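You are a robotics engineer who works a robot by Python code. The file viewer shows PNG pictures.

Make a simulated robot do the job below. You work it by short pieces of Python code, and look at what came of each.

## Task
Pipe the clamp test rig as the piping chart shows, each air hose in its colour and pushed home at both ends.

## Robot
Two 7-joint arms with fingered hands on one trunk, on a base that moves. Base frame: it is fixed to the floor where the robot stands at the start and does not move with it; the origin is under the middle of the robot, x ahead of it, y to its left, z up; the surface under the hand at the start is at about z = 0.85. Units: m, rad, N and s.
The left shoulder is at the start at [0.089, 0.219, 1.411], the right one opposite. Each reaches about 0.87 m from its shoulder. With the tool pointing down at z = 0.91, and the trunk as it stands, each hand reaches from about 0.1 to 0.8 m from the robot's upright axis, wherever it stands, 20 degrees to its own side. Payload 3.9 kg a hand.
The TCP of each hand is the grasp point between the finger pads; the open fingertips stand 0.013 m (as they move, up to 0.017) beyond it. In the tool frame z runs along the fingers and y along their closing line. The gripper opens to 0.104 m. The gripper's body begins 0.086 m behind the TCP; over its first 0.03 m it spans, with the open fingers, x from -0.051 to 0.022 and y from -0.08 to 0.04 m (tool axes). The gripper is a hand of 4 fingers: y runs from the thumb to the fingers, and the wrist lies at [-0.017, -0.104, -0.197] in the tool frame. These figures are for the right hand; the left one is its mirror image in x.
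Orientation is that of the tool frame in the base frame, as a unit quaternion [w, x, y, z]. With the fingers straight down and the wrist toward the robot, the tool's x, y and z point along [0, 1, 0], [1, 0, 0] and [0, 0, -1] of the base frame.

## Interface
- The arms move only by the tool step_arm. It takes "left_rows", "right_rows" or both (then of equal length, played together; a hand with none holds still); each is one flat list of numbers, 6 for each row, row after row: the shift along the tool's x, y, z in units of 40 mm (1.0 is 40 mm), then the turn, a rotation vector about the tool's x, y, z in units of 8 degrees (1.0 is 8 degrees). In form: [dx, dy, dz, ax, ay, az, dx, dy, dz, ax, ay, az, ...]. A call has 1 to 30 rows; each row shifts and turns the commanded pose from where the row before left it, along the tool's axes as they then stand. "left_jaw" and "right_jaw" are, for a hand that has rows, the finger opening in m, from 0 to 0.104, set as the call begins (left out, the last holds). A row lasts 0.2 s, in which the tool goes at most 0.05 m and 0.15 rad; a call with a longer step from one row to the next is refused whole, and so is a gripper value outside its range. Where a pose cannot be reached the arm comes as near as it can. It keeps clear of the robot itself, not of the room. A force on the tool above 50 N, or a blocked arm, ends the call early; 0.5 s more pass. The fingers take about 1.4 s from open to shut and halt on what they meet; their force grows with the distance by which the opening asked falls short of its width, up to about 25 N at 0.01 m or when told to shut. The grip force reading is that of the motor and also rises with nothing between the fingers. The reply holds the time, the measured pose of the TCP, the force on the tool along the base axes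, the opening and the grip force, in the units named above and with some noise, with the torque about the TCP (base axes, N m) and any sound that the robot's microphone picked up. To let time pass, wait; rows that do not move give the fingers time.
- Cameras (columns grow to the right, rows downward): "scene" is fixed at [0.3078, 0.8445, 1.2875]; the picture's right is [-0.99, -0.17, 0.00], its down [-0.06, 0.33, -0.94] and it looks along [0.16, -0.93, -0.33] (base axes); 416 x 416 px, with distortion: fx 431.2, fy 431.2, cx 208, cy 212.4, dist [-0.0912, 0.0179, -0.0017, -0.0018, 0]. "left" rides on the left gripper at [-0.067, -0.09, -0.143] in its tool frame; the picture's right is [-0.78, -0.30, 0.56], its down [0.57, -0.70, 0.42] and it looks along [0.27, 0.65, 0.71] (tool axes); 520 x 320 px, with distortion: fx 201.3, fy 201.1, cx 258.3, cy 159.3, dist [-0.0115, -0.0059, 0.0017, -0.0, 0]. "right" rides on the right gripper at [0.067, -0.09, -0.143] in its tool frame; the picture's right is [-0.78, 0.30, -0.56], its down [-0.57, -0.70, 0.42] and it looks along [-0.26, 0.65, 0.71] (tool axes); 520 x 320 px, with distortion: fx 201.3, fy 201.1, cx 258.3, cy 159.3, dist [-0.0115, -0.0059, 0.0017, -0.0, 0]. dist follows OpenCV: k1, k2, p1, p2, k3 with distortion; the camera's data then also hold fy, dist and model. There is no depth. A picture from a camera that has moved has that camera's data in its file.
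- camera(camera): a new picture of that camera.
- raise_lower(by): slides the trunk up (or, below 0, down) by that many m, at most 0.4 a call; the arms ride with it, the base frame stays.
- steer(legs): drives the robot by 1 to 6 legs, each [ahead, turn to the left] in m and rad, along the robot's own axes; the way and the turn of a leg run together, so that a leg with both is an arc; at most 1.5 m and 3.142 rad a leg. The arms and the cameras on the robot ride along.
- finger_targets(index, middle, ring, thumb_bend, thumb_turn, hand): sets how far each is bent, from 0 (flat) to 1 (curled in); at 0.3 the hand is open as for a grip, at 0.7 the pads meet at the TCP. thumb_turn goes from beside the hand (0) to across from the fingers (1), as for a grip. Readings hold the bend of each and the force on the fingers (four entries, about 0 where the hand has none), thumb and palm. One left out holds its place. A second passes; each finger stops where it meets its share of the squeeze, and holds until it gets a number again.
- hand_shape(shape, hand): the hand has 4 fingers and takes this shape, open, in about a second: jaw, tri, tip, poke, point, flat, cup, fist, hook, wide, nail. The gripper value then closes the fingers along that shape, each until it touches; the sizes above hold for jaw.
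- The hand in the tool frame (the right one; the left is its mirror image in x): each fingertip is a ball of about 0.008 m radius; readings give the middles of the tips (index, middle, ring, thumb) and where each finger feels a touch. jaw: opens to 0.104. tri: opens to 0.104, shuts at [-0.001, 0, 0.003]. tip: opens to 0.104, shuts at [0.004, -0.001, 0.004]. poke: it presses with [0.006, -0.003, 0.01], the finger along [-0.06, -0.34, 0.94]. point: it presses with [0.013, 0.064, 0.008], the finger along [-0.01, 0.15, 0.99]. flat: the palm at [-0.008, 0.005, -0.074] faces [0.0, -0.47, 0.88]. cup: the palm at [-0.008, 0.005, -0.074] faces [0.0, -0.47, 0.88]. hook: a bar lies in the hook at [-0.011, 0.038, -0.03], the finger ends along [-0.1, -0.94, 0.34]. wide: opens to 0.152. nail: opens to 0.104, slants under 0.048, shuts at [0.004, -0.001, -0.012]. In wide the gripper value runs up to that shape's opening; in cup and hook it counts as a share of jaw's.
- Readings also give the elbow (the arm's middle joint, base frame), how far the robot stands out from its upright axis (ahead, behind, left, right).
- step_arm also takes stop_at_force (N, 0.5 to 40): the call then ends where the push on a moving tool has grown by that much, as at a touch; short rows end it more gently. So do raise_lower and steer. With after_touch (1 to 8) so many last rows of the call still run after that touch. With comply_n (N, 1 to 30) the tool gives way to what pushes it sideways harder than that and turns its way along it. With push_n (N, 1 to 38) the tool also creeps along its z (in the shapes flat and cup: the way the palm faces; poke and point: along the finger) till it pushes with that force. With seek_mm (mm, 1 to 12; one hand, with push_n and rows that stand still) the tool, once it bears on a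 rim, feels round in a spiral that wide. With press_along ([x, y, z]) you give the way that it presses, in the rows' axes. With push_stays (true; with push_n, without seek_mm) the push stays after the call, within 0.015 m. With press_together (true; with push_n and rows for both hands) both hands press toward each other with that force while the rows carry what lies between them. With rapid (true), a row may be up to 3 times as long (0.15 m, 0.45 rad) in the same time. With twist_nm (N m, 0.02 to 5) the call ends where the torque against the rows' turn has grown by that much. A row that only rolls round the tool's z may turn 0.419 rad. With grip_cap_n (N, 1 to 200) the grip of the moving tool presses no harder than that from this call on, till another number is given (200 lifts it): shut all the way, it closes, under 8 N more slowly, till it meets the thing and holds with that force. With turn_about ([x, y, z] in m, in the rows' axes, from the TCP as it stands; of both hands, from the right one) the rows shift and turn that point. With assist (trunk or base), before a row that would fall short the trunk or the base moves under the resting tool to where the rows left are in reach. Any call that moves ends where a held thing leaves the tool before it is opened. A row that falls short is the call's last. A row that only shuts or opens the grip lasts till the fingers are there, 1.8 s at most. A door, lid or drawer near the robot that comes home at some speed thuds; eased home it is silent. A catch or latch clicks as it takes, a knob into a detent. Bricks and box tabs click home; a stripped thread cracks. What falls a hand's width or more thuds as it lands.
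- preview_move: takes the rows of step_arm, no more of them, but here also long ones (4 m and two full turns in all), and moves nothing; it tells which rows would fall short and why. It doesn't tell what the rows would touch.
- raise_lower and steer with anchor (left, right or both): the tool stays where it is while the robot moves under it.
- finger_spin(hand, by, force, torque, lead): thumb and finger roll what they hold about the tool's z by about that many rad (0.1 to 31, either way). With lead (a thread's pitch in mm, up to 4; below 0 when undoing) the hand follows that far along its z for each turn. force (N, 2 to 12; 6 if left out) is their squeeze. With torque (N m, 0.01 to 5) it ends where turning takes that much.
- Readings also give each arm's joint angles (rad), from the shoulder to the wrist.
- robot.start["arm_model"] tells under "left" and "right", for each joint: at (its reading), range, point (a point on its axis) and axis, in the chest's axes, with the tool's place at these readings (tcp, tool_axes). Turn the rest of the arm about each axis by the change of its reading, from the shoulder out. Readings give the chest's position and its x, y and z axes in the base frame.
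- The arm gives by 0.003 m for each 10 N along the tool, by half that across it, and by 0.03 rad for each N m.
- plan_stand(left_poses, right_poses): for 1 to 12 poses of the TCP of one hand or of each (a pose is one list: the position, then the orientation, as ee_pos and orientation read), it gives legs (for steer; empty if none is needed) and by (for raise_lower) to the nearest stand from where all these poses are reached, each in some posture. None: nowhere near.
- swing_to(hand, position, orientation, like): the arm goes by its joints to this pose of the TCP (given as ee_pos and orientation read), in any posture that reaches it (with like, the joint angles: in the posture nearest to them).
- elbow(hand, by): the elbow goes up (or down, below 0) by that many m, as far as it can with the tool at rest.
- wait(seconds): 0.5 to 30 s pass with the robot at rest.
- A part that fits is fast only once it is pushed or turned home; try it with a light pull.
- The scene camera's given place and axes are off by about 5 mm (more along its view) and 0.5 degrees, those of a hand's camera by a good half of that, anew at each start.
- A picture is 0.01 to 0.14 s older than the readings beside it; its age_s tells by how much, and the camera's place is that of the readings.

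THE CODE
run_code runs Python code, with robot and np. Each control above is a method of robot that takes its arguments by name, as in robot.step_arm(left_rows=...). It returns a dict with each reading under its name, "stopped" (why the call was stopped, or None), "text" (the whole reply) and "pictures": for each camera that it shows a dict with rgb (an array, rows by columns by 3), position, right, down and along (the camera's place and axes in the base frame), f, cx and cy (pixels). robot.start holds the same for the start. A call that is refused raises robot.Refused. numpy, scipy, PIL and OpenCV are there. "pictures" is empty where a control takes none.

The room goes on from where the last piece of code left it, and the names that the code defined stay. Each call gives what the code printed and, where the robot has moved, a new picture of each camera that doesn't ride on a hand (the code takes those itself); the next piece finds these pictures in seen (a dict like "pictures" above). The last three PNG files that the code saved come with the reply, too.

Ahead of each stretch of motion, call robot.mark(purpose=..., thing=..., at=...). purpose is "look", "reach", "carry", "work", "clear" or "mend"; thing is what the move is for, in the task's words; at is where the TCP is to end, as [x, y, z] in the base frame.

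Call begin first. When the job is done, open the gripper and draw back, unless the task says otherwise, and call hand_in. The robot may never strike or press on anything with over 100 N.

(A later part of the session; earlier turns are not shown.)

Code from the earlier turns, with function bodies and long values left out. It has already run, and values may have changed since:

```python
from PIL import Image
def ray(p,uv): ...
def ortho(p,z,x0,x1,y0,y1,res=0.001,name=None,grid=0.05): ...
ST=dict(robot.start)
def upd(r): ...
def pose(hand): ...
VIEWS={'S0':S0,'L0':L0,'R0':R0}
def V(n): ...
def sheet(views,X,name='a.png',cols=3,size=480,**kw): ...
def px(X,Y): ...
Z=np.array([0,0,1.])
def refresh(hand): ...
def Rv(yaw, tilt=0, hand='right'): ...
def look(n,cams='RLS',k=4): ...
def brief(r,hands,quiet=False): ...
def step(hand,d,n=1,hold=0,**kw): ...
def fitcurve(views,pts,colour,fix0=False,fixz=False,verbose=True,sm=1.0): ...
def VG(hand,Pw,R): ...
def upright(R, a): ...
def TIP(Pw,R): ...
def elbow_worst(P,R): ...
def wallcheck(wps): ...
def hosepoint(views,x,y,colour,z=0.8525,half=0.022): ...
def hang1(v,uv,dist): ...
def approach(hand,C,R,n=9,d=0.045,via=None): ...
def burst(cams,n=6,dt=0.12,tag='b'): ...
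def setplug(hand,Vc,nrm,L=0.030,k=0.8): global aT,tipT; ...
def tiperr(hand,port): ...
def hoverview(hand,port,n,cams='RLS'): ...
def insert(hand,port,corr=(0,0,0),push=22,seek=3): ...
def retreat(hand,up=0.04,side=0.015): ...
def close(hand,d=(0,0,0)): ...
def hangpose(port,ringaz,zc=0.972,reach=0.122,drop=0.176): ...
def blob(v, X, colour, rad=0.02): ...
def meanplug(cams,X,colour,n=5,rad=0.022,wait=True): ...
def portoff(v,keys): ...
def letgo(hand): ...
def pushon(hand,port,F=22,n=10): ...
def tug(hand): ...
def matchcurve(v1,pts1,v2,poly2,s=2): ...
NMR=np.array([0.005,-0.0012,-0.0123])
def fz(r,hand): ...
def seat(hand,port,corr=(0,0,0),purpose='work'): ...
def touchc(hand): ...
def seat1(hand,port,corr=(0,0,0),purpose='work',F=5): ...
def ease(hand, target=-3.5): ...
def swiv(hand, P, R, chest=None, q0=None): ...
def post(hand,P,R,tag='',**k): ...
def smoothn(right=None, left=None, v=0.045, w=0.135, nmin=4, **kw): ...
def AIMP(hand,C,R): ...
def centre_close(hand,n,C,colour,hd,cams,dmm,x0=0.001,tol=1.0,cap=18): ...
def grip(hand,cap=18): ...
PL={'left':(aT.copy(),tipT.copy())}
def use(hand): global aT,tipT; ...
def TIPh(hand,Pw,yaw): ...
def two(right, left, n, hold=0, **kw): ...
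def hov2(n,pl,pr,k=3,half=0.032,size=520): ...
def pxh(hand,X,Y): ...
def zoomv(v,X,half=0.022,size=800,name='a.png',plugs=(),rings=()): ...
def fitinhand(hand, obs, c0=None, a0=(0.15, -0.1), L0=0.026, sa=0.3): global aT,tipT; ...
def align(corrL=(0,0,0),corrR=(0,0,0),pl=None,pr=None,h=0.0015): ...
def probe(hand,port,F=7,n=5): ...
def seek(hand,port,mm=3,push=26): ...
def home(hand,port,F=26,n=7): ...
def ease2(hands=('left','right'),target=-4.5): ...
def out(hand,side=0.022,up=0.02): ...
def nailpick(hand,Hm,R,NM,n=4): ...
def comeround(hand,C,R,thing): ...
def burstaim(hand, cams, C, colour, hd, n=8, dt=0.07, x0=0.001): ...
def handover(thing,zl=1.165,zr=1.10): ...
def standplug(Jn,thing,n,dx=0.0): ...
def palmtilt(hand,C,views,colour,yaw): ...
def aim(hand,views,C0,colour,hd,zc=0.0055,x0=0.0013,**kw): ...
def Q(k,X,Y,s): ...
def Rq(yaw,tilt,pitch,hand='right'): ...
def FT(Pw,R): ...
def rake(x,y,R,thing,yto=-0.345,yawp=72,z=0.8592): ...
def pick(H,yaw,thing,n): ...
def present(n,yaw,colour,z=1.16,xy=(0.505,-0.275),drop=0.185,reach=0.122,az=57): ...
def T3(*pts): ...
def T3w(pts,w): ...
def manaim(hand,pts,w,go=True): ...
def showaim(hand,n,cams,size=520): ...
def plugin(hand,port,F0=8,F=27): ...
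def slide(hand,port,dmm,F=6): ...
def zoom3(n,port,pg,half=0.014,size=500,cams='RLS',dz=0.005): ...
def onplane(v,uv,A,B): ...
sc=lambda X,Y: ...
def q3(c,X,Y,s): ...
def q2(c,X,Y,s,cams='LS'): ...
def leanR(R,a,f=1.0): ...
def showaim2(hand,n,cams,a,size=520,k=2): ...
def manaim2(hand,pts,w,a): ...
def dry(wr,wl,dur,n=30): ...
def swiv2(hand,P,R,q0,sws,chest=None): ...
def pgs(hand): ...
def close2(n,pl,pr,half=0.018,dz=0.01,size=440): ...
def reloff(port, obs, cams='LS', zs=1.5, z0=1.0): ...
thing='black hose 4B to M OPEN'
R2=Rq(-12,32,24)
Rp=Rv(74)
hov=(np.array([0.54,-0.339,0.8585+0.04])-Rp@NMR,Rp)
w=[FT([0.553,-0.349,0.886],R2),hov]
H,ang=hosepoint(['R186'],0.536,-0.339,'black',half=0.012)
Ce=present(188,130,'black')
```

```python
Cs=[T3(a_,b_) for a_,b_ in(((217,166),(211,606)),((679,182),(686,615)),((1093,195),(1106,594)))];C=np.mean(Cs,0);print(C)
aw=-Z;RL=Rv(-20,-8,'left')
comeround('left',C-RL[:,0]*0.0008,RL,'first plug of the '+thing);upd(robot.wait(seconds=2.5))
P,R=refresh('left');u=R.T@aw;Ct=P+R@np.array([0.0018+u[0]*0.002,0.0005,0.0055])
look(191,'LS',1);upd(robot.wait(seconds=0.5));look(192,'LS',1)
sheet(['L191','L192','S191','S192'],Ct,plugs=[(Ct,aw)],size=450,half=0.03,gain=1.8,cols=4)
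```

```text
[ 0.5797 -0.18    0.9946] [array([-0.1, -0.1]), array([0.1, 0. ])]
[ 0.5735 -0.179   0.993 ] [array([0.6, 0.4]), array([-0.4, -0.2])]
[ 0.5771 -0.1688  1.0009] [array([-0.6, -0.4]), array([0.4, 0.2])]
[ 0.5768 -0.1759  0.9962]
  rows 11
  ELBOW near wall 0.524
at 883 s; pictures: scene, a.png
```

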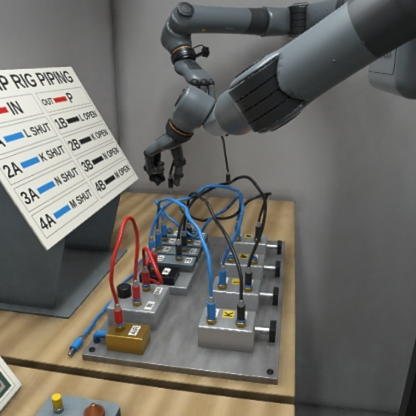

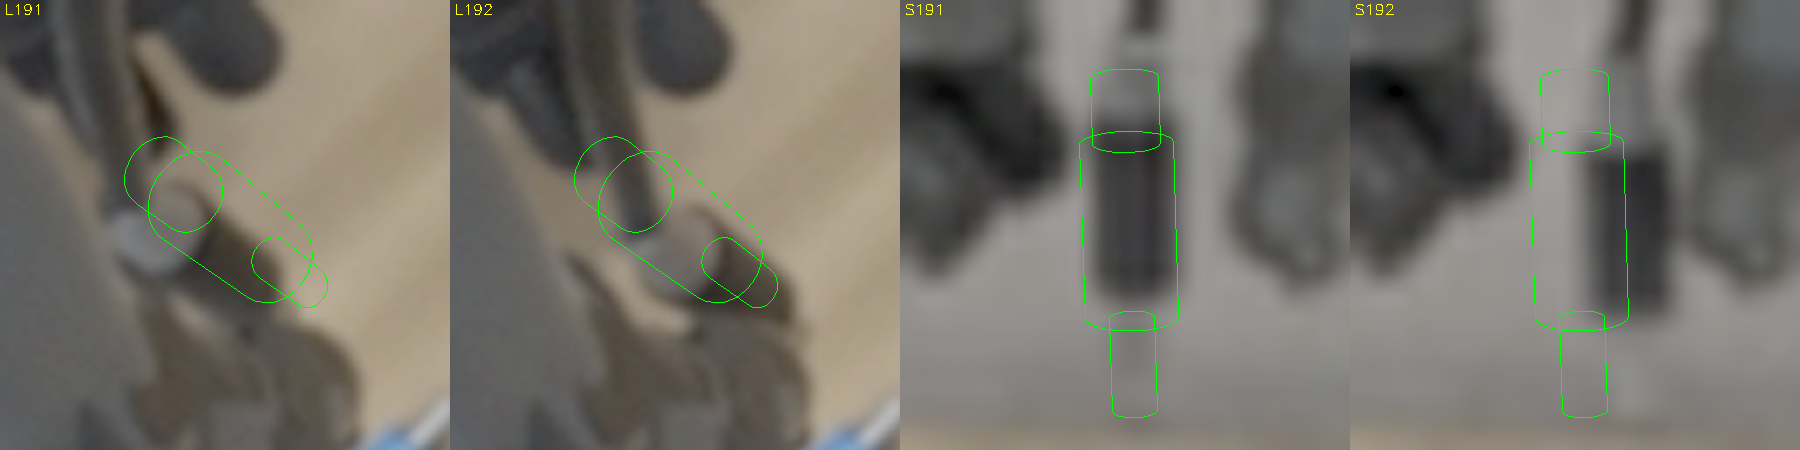

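```python
ds=[manaim2('left',p,[1,0.6],aw)[1] for p in([(203,261),(1134,210)],[(716,274),(1627,234)])]
upd(robot.wait(seconds=5.0))
for i in range(3):
    look(193+i,'LS',1)
    if i<2: upd(robot.wait(seconds=0.55))
sheet(['L193','L194','L195','S193','S194','S195'],Ct,plugs=[(Ct,aw)],size=450,half=0.03,gain=1.8)
```

```text
in hand [ 5.5 -3.5  0.8] shift (tool) [ 4.2 -4.  -4.7]
in hand [ 0.4 -6.8  6.1] shift (tool) [-0.9 -7.3  0.6]
at 893 s; pictures: scene, a.png
```

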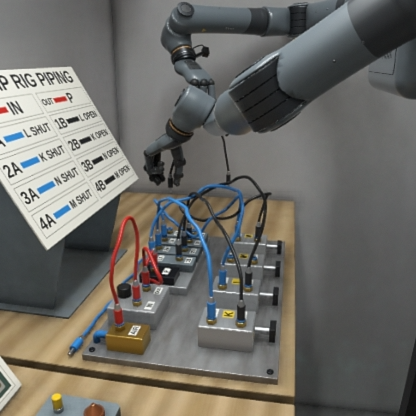

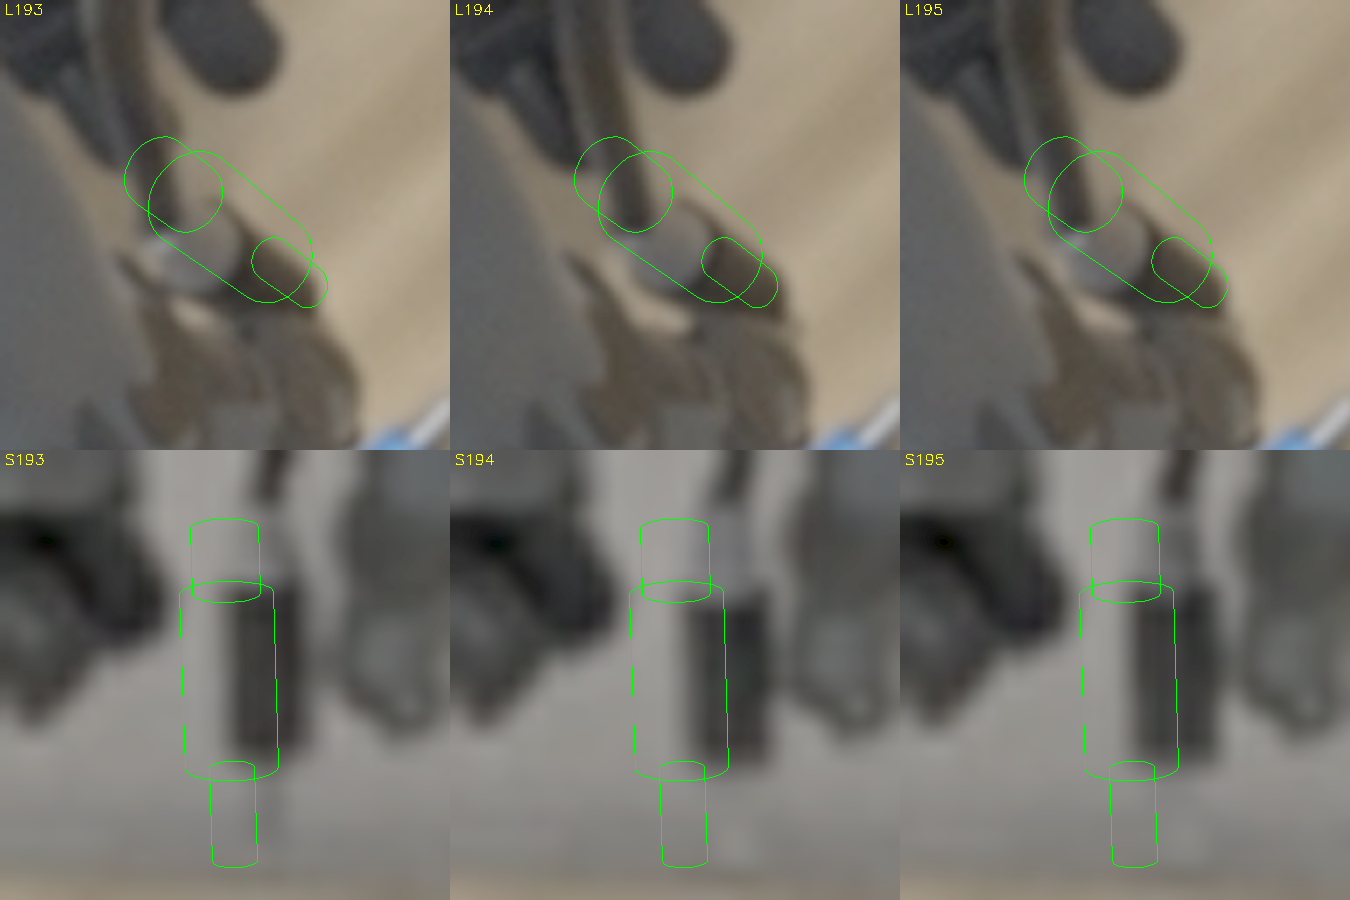

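```python
ds=[manaim2('left',p,[1,0.6],aw)[1] for p in([(243,274),(268,670)],[(707,270),(728,680)],[(1150,272),(1175,676)])]
d=np.mean(ds,0)-R@np.array([0.0007,0,0]);step('left',d,n=2,hold=2);upd(robot.wait(seconds=1.5))
P,R=refresh('left');u=R.T@aw;Ct=P+R@np.array([0.0018+u[0]*0.002,0.0005,0.0055])
look(196,'LS',1);upd(robot.wait(seconds=0.5));look(197,'LS',1)
sheet(['L196','L197','S196','S197'],Ct,plugs=[(Ct,aw)],size=450,half=0.03,gain=1.8,cols=4)
```

```text
in hand [ 2.1 -6.6  3.3] shift (tool) [ 0.8 -7.1 -2.2]
in hand [ 0.7 -6.6  5.1] shift (tool) [-0.6 -7.1 -0.4]
in hand [ 1.3 -6.7  4.2] shift (tool) [ 0.  -7.2 -1.3]
  ELBOW near wall 0.524
  893.6 left [0.5697, -0.1727, 1.0026] F [0.3, 0.4, -1.0] open 0.0312 grip 0.1 ff [0.1, 0.1, 0.0, 0.0, 0.0, 0.0]
at 896 s; pictures: scene, a.png
```

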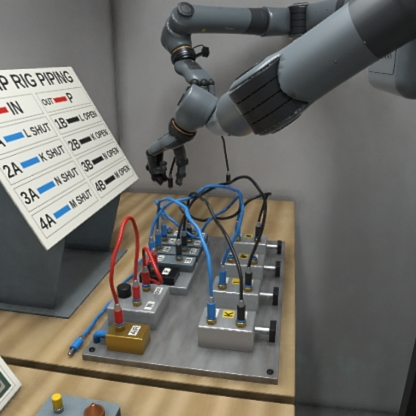

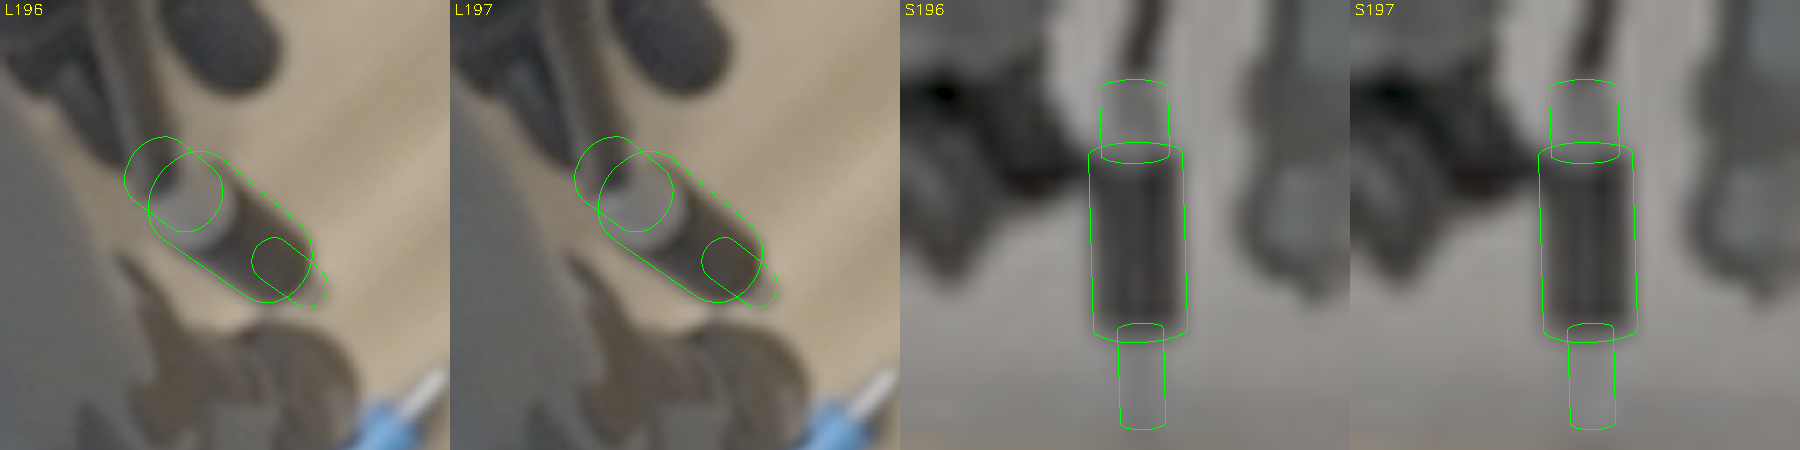

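```python
grip('left');print(touchc('left'))
```

```text
ELBOW near wall 0.524
  897.5 left [0.5697, -0.1729, 1.0026] F [0.2, 0.4, 0.0] open 0.0049 grip 12.4 ff [6.2, 6.3, 0.0, 0.1, 11.7, 0.0]
  tips [[-0.0073, 0.0089, 0.0028], [0.0114, 0.0069, 0.0038], [-0.0004, -0.0108, 0.0017]] touch [[-0.0039, 0.0045, 0.0031], [0.0059, 0.0034, 0.0051], None, [0.0006, -0.006, 0.0029]]
[0.0006 0.0002 0.0037]
at 898 s; pictures: scene
```

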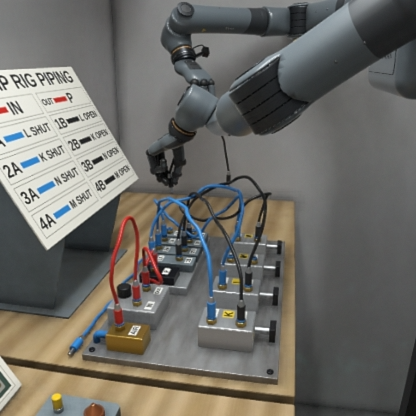

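```python
c0=touchc('left');a=np.array([0.13,-0.1,1]);a/=np.linalg.norm(a);PL['left']=(a,c0+a*0.0275)
handover(thing,zl=1.170,zr=1.10)
look(198,'RLS',1);Ce=np.array([0.52,-0.23,0.885]);sheet(['R198','L198','S198'],Ce,size=520,half=0.10,gain=1.3,rings=[Ce])
```

```text
worst elbow y -0.451 wrist y -0.337 reach 0.508 0.527
  rows 10
  ELBOW near wall 0.526
  900.0 right [0.5112, -0.2163, 1.0942] F [0.9, 0.9, -0.3] open 0.0001 grip 5.4 ff [0.0, 0.0, 0.0, 0.1, 0.0, 0.0]
  900.0 left [0.5255, -0.0909, 1.175] F [0.3, -0.1, -0.8] open 0.0042 grip 18.1 ff [12.1, 11.3, 0.0, 0.0, 16.8, 0.1]
  worst elbow y -0.454 wrist y -0.418 reach 0.51 0.563
  rows 9
  ELBOW near wall 0.524
  ELBOW near wall 0.525
  904.6 left [0.5256, -0.0911, 1.1748] F [0.2, 0.4, -0.6] open 0.0047 grip 17.9 ff [13.1, 13.0, 0.0, 0.0, 16.2, 0.1]
at 905 s; pictures: scene, a.png
```

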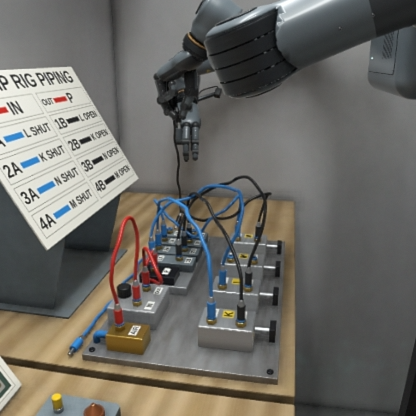

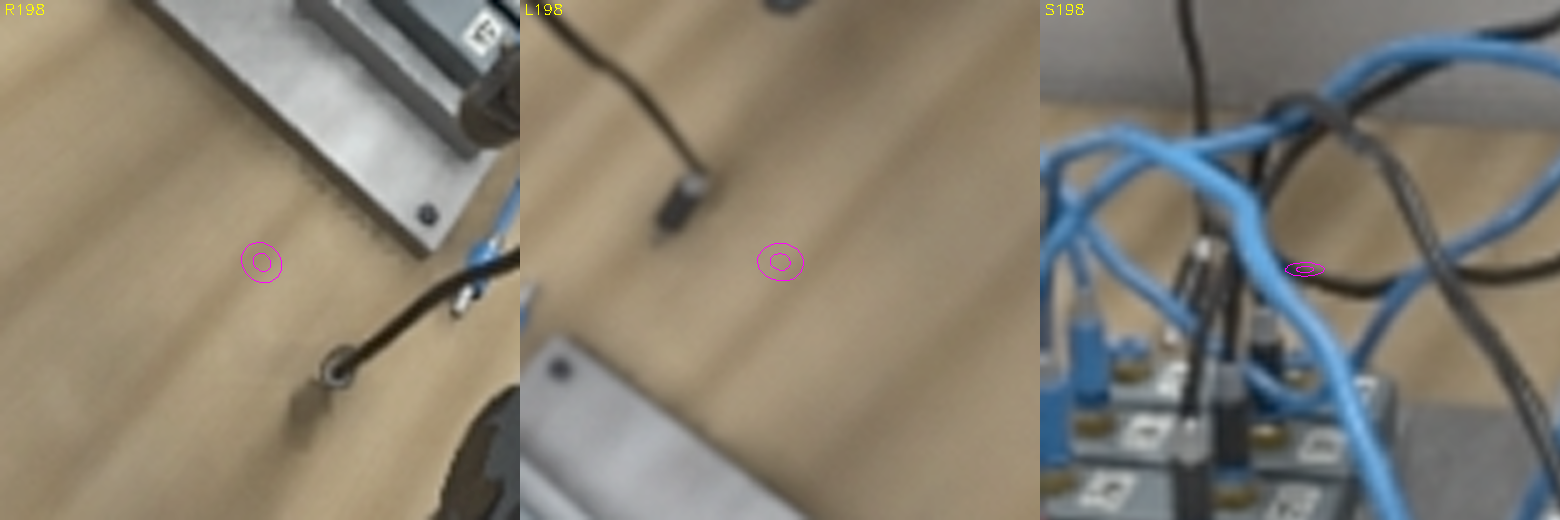

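```python
Jn=T3((341,369),(700,172),(1211,240))
v,uv=px(657,240);p=V(v);d=ray(p,uv);Tp=p['position']+d*(0.852-p['position'][2])/d[2];print(Tp,np.linalg.norm(Tp-Jn))
```

```text
[ 0.5621 -0.2452  0.8896] [array([-0.7, -0.4]), array([ 0.1, -0.1]), array([-0.5, -0.1])]
[ 0.571  -0.2195  0.852 ] 0.04638881299587317
at 905 s; pictures: none, as the robot has not moved
```

```python
P,R=refresh('left');wl=[(P+[0.007,0.022,0.0125],R)]
RR=Rv(28,-15);Ce=np.array([0.57,-0.222,0.877])
wr=[VG('right',[Ce[0]+0.02,-0.32,0.975],Rv(64,-7)),AIMP('right',Ce-RR[:,0]*0.05+Z*0.03,RR)];assert wallcheck(wr)>-0.465
robot.mark(purpose='reach',thing='second plug of the '+thing,at=[float(x) for x in wr[-1][0]])
smoothn(right=wr,left=wl,v=0.04,hold=1,right_jaw=0.032);look(199,'R',1)
upd(robot.wait(seconds=0.5));look(200,'RLS',1);print(ST['right_joint angles'],ST['right_elbow'])
sheet(['R199','R200','L200','S200'],Ce,plugs=[(Ce,-Z)],size=450,half=0.04,gain=1.4,cols=4)
```

```text
worst elbow y -0.449 wrist y -0.43 reach 0.564 0.59
  rows 19
  err right [ 0.5  2.1 -2.4] [-0.3  0.1  0.1]
[0.785, 1.004, -1.312, 1.309, 1.881, -0.396, -0.34] [0.258, -0.4255, 1.2984]
at 915 s; pictures: scene, a.png
```

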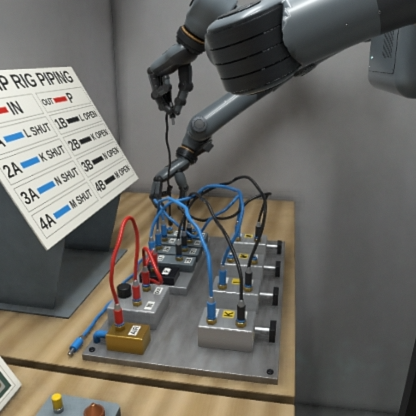

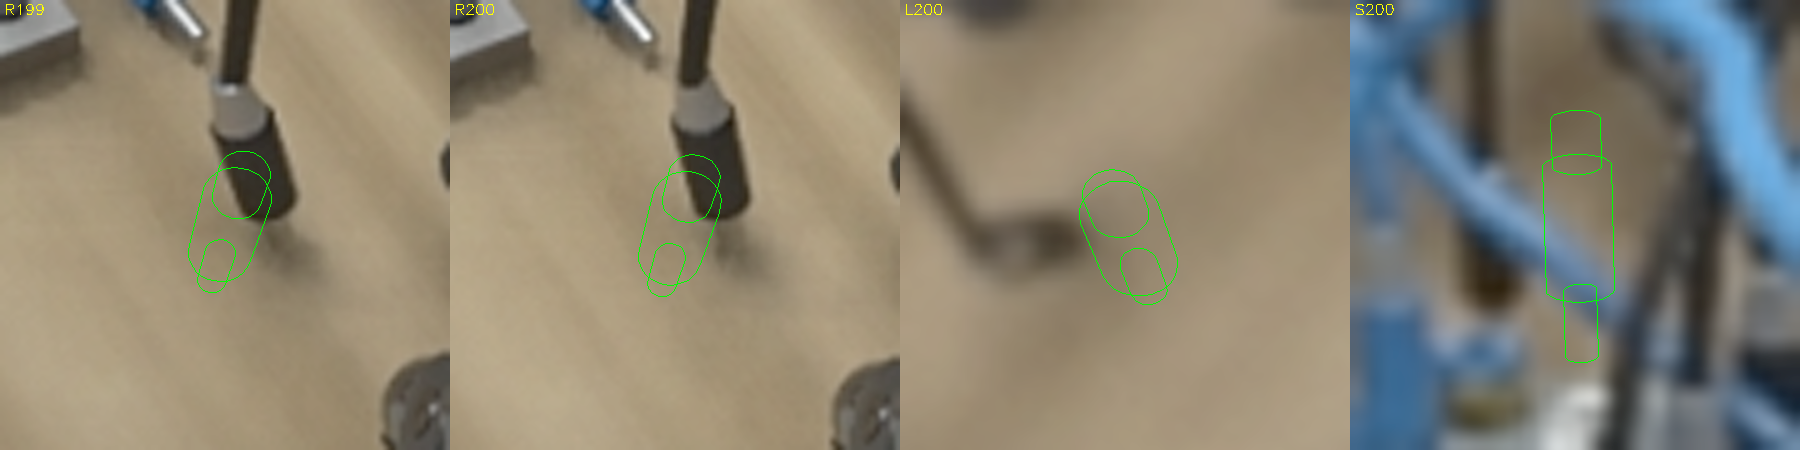

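```python
J=T3((692,84),(985,242),(1487,165));Cs_=T3((714,165),(1045,238),(1487,250));a=(Cs_-J)/np.linalg.norm(Cs_-J);print(a,J+a*0.047)
```

```text
[ 0.5823 -0.2043  0.8951] [array([-0. ,  0.3]), array([-0. ,  0.1]), array([-0.1, -0.1])]
[ 0.584  -0.2141  0.8753] [array([-0.3,  1.3]), array([-1.2, -0.1]), array([ 0.4, -0.1])]
[ 0.0759 -0.4431 -0.8933] [ 0.5859 -0.2251  0.8532]
at 915 s; pictures: none, as the robot has not moved
```

```python
step('left',[0.002,-0.016,0.007],n=3,hold=2);upd(robot.wait(seconds=1.0));look(201,'RLS',1);Ce=np.array([0.585,-0.223,0.877]);upd(robot.wait(seconds=0.5));look(202,'R',1)
sheet(['R201','R202','L201','S201'],Ce,plugs=[(Ce,-Z)],size=450,half=0.04,gain=1.4,cols=4)
```

```text
916.4 left [0.534, -0.0855, 1.1937] F [0.6, 0.0, -0.8] open 0.0046 grip 17.9 ff [13.8, 11.6, 0.0, 0.0, 15.1, 0.0]
at 918 s; pictures: scene, a.png
```

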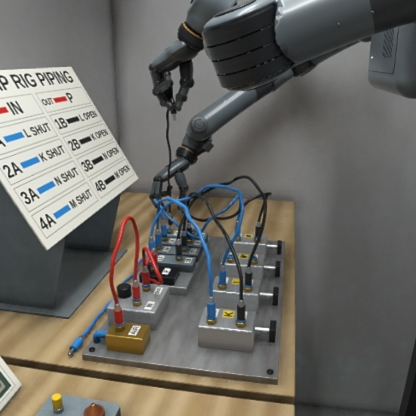

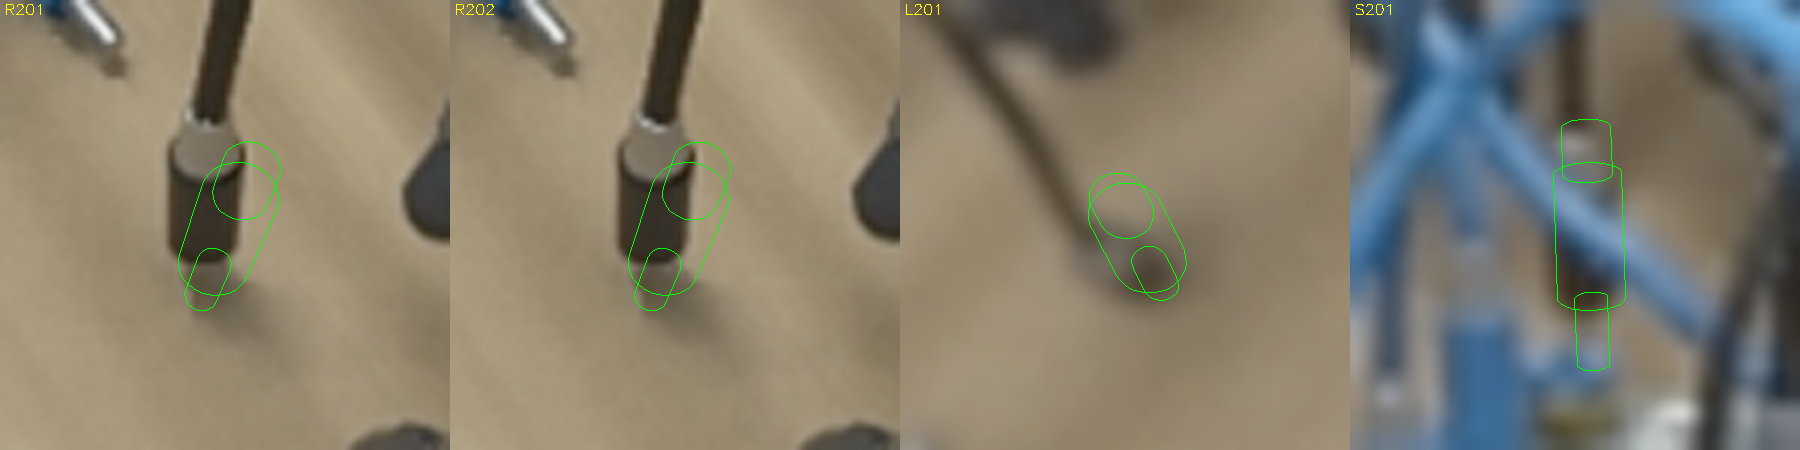

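```python
J=T3((657,118),(1092,240),(1575,130));C=T3w([(653,203),(1130,258),(1582,240)],[1,0.4,0.3]);aw=(C-J)/np.linalg.norm(C-J);print(C,aw,np.linalg.norm(C-J))
sheet(['R202','L201','S201'],C,plugs=[(C,aw)],size=450,half=0.04,gain=1.4)
Xh,s=fitcurve(['R202','L201','S201'],[J,J+[0,0.002,0.04],J+[0,0.004,0.08],J+[0,0.008,0.13]],'black',fix0=True)
```

```text
[ 0.5834 -0.2133  0.9006] [array([ 0.5, -0.3]), array([-0.4, -0.1]), array([0.4, 0.1])]
[ 0.5839 -0.2176  0.8789] [ 0.0227 -0.1925 -0.981 ] 0.022162811425280062
[[ 0.5834 -0.2133  0.9006]
 [ 0.5911 -0.2016  0.9402]
 [ 0.5827 -0.2104  0.9809]
 [ 0.5606 -0.2244  1.0277]] length 0.139
at 918 s; pictures: a.png
```

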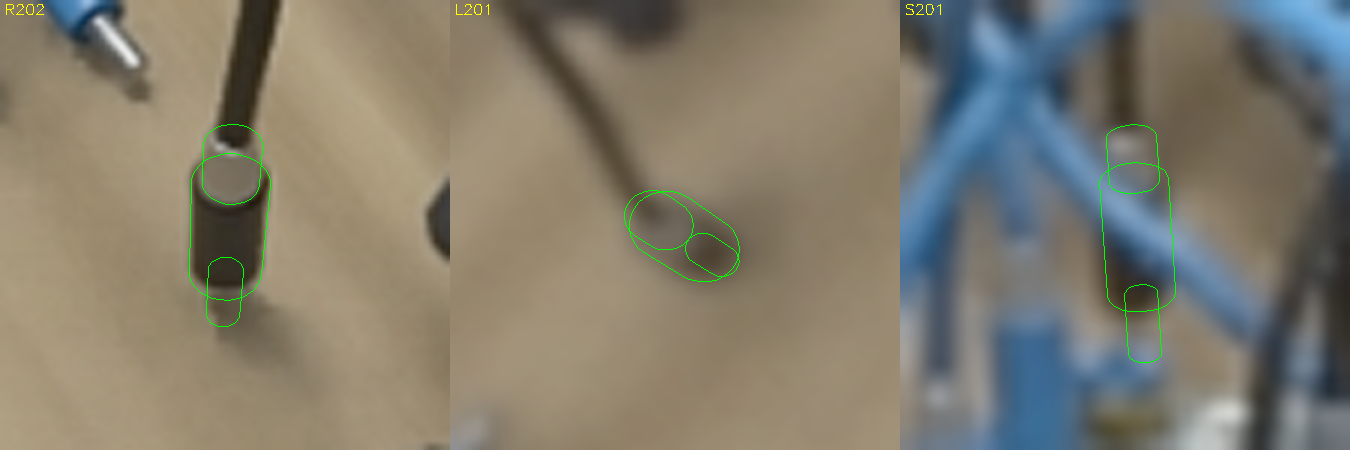

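```python
RR=Rv(28,-13);C=np.array([0.5842,-0.2212,0.879]);P,R=refresh('left')
w=[AIMP('right',C-RR[:,0]*0.026+Z*0.005,RR),AIMP('right',C+RR[:,0]*0.0003,RR)];wallcheck(w)
robot.mark(purpose='reach',thing='second plug of the '+thing,at=[float(x) for x in w[-1][0]]);smoothn(right=w,left=[(P+[0,-0.014,0.001],R)],v=0.018,hold=2)
upd(robot.wait(seconds=0.8));showaim('right',203,'RLS',size=500)
```

```text
worst elbow y -0.418 wrist y -0.37 reach 0.565 0.579
  rows 5
at 921 s; pictures: scene, a.png
```

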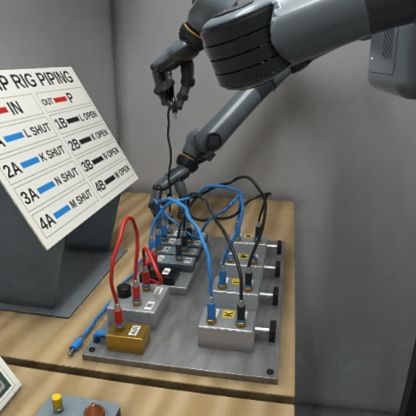

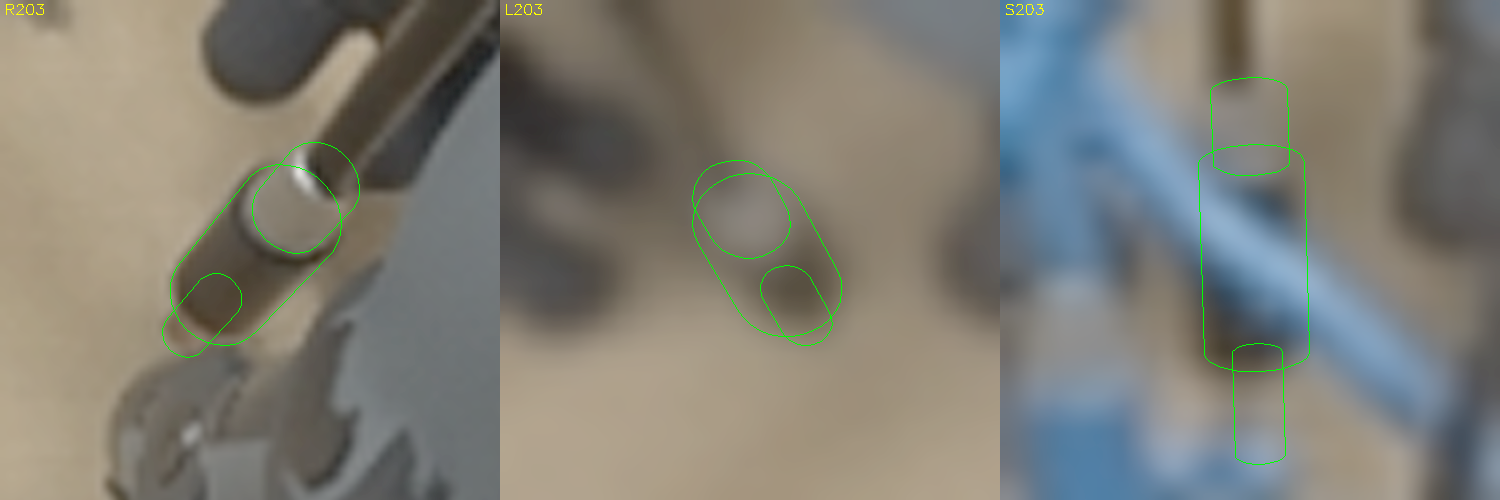

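```python
C,d=manaim('right',[(256,252),(770,253),(1243,270)],[1,0.35,0.3]);P,R=pose('right');dt=R.T@d
if abs(dt[0])>0.0009: step('right',R@np.array([dt[0]*0.8,dt[1]*0.5,0]),n=1,hold=2)
grip('right');print(touchc('right'),ST['right_joint angles'],ST['left_finger forces'],ST['left_touch'])
Image.fromarray(V('L203')['rgb']).resize((1040,640),Image.BICUBIC).save('a.png');Image.fromarray(V('R198')['rgb']).resize((1040,640),Image.BICUBIC).save('b.png')
```

```text
in hand [-2.1  1.6  6.4] shift (tool) [-0.6  1.1  0.9]
  922.8 right [0.5845, -0.2211, 0.8864] F [0.1, 0.3, 0.1] open 0.003 grip 17.9 ff [8.0, 12.8, 0.0, 0.0, 15.8, 0.1]
  tips [[0.0068, 0.004, 0.0026], [-0.0103, 0.0083, 0.004], [0.0009, -0.0108, 0.0031]] touch [[0.0018, 0.0029, 0.0009], [-0.0075, 0.0052, 0.0039], None, [-0.001, -0.0046, 0.0015]]
[-0.0039  0.0005  0.0021] [0.901, 0.984, -1.581, 1.414, 1.583, -0.19, 0.073] [13.8, 11.6, 0.1, 0.0, 15.0, 0.0] [[-0.0055, 0.0077, 0.0034], [0.0057, 0.0025, 0.0025], None, [0.0, -0.0036, 0.0019]]
at 923 s; pictures: scene, a.png, b.png
```

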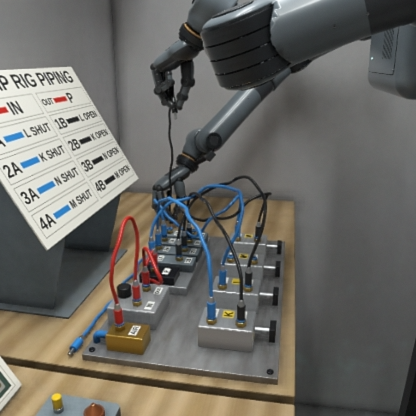

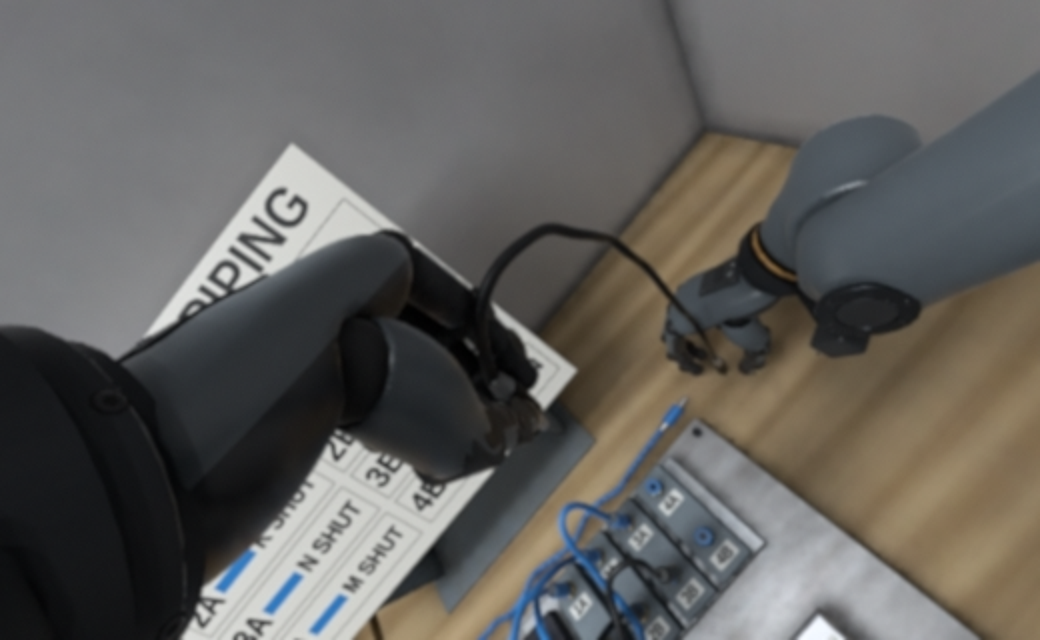

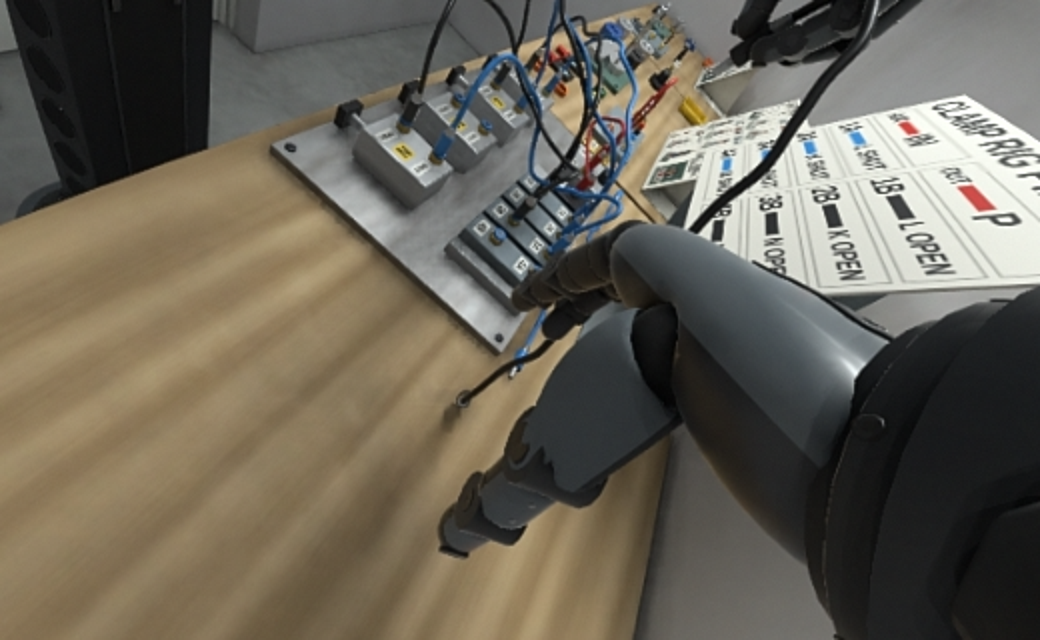

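```python
robot.mark(purpose='mend',thing='lopsided grip on the second plug of the '+thing,at=[float(v) for v in pose('right')[0]])
r=upd(robot.step_arm(right_rows=[0]*6+[-0.001/0.04,0.0006/0.04,0.0006/0.04,0,0,0]+[0]*6,right_jaw=0.018));brief(r,('right',))
upd(robot.wait(seconds=1.0));showaim('right',204,'RLS',size=500)
```

```text
924.4 right [0.5849, -0.2225, 0.8838] F [-0.3, -1.2, -0.6] open 0.0193 grip 0.0 ff [0.0, 0.0, 0.0, 0.0, 0.0, 0.0]
at 925 s; pictures: scene, a.png
```

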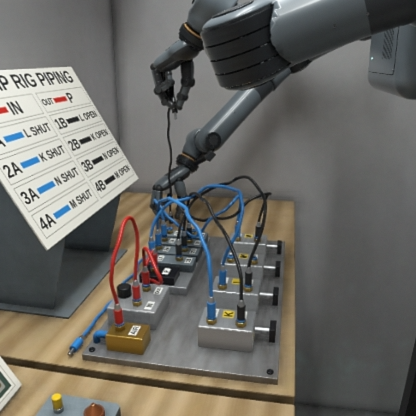

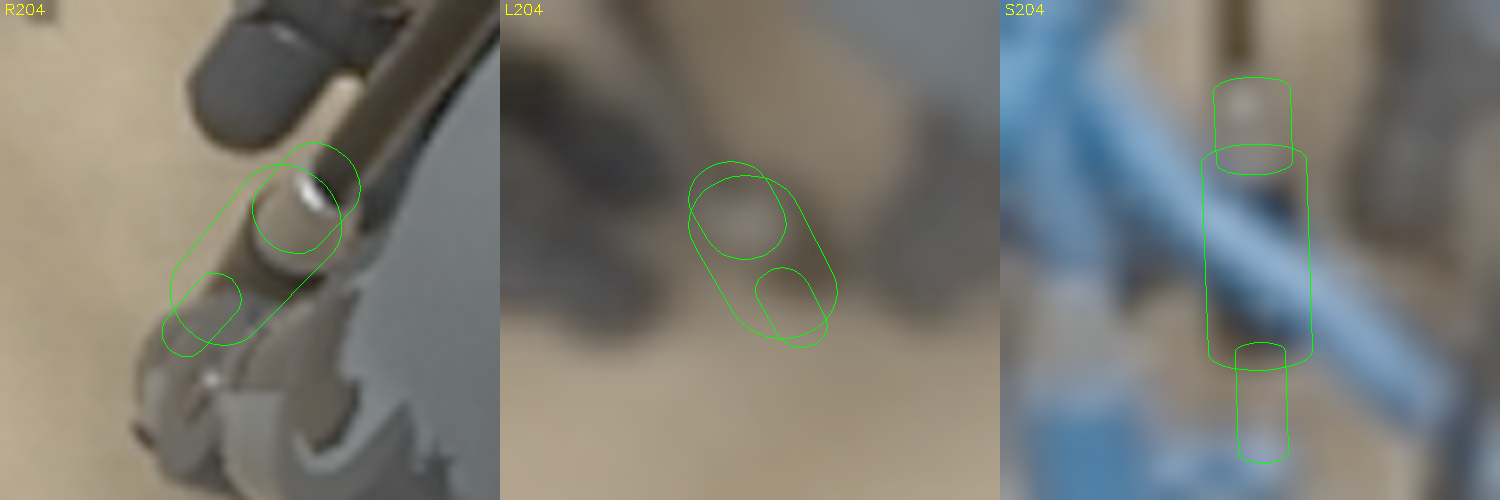

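```python
C,d=manaim('right',[(282,274),(780,243),(1250,265)],[1,0.35,0.3]);P,R=pose('right');dt=R.T@d
step('right',R@np.array([dt[0],dt[1]*0.6,dt[2]*0.5]),n=1,hold=2);upd(robot.wait(seconds=0.5));showaim('right',205,'RLS',size=500)
```

```text
in hand [-5.6  0.7  6.4] shift (tool) [-4.2  0.2  0.9]
  926.1 right [0.5873, -0.2257, 0.8841] F [0.4, -0.5, 0.0] open 0.0193 grip 0.1 ff [0.0, 0.0, 0.0, 0.0, 0.1, 0.1]
at 927 s; pictures: scene, a.png
```

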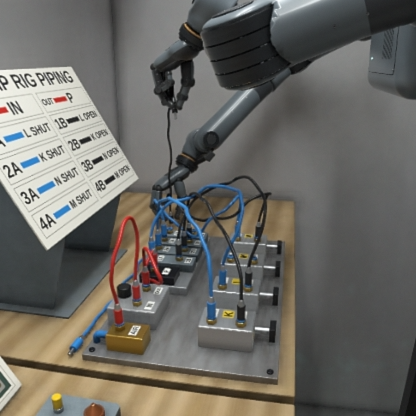

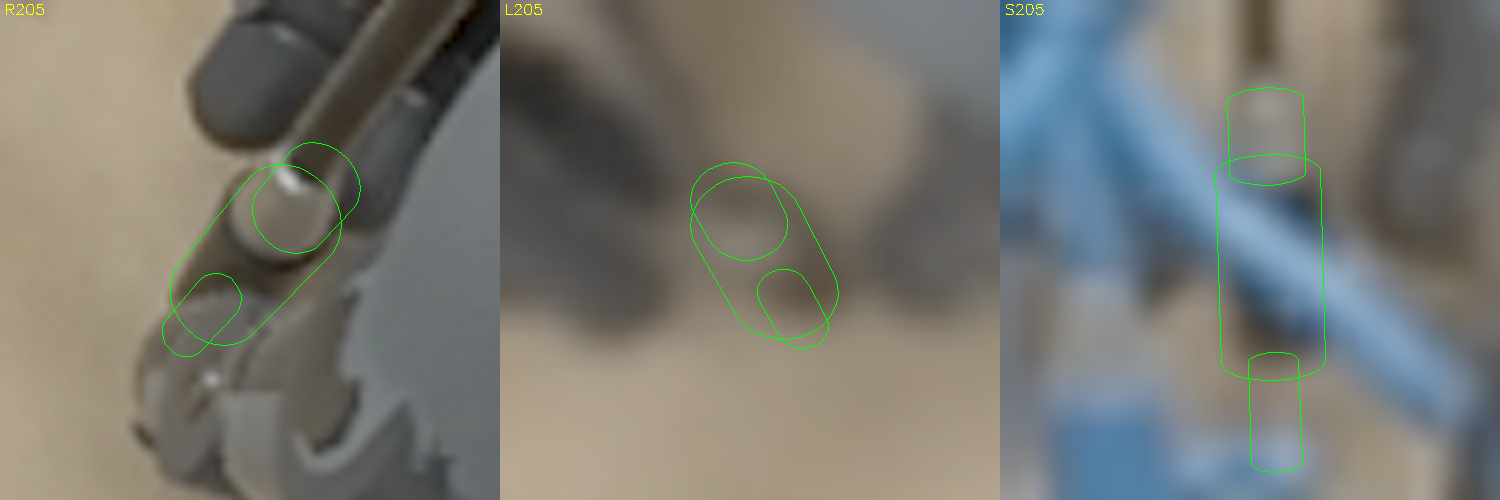

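```python
grip('right');print(touchc('right'));showaim('right',206,'RL',size=450)
```

```text
928.1 right [0.587, -0.2256, 0.884] F [0.3, 0.3, 0.0] open 0.0045 grip 13.9 ff [6.8, 5.8, 0.1, 0.0, 11.1, 0.0]
  tips [[0.0082, 0.0106, 0.0047], [-0.0108, 0.0078, 0.0044], [0.0004, -0.0112, 0.0018]] touch [[0.0039, 0.0071, 0.0025], [-0.0062, 0.0052, 0.0071], None, [-0.0004, -0.0053, 0.003]]
[-0.0004  0.0017  0.0042]
at 928 s; pictures: scene, a.png
```

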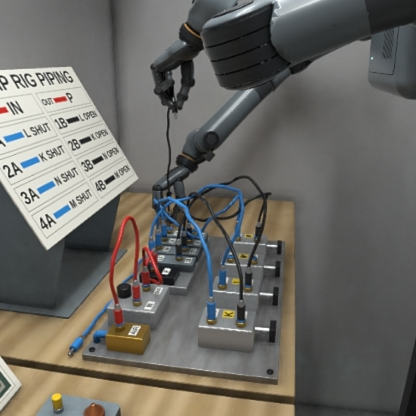

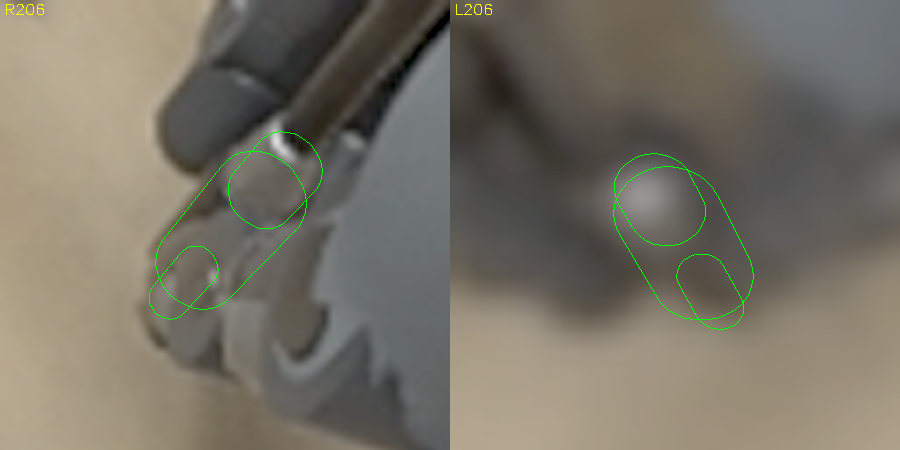

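```python
print([k for k in VIEWS if k[1:].isdigit() and int(k[1:])>=184])
def big(v,box,s,name):
    im=Image.fromarray(V(v)['rgb']).crop(box);im=im.resize((im.width*s,im.height*s),Image.BICUBIC);im.save(name)
big('R198',(140,0,360,150),6,'a.png');big('S203',(130,165,300,335),6,'b.png');big('R200',(0,0,520,320),3,'c.png')
```

```text
['R184', 'L184', 'S184', 'R185', 'L185', 'R186', 'L186', 'R187', 'L187', 'R188', 'L188', 'S188', 'L189', 'S189', 'L190', 'S190', 'L191', 'S191', 'L192', 'S192', 'L193', 'S193', 'L194', 'S194', 'L195', 'S195', 'L196', 'S196', 'L197', 'S197', 'R198', 'L198', 'S198', 'R199', 'R200', 'L200', 'S200', 'R201', 'L201', 'S201', 'R202', 'R203', 'L203', 'S203', 'R204', 'L204', 'S204', 'R205', 'L205', 'S205', 'R206', 'L206']
at 928 s; pictures: a.png, b.png, c.png
```

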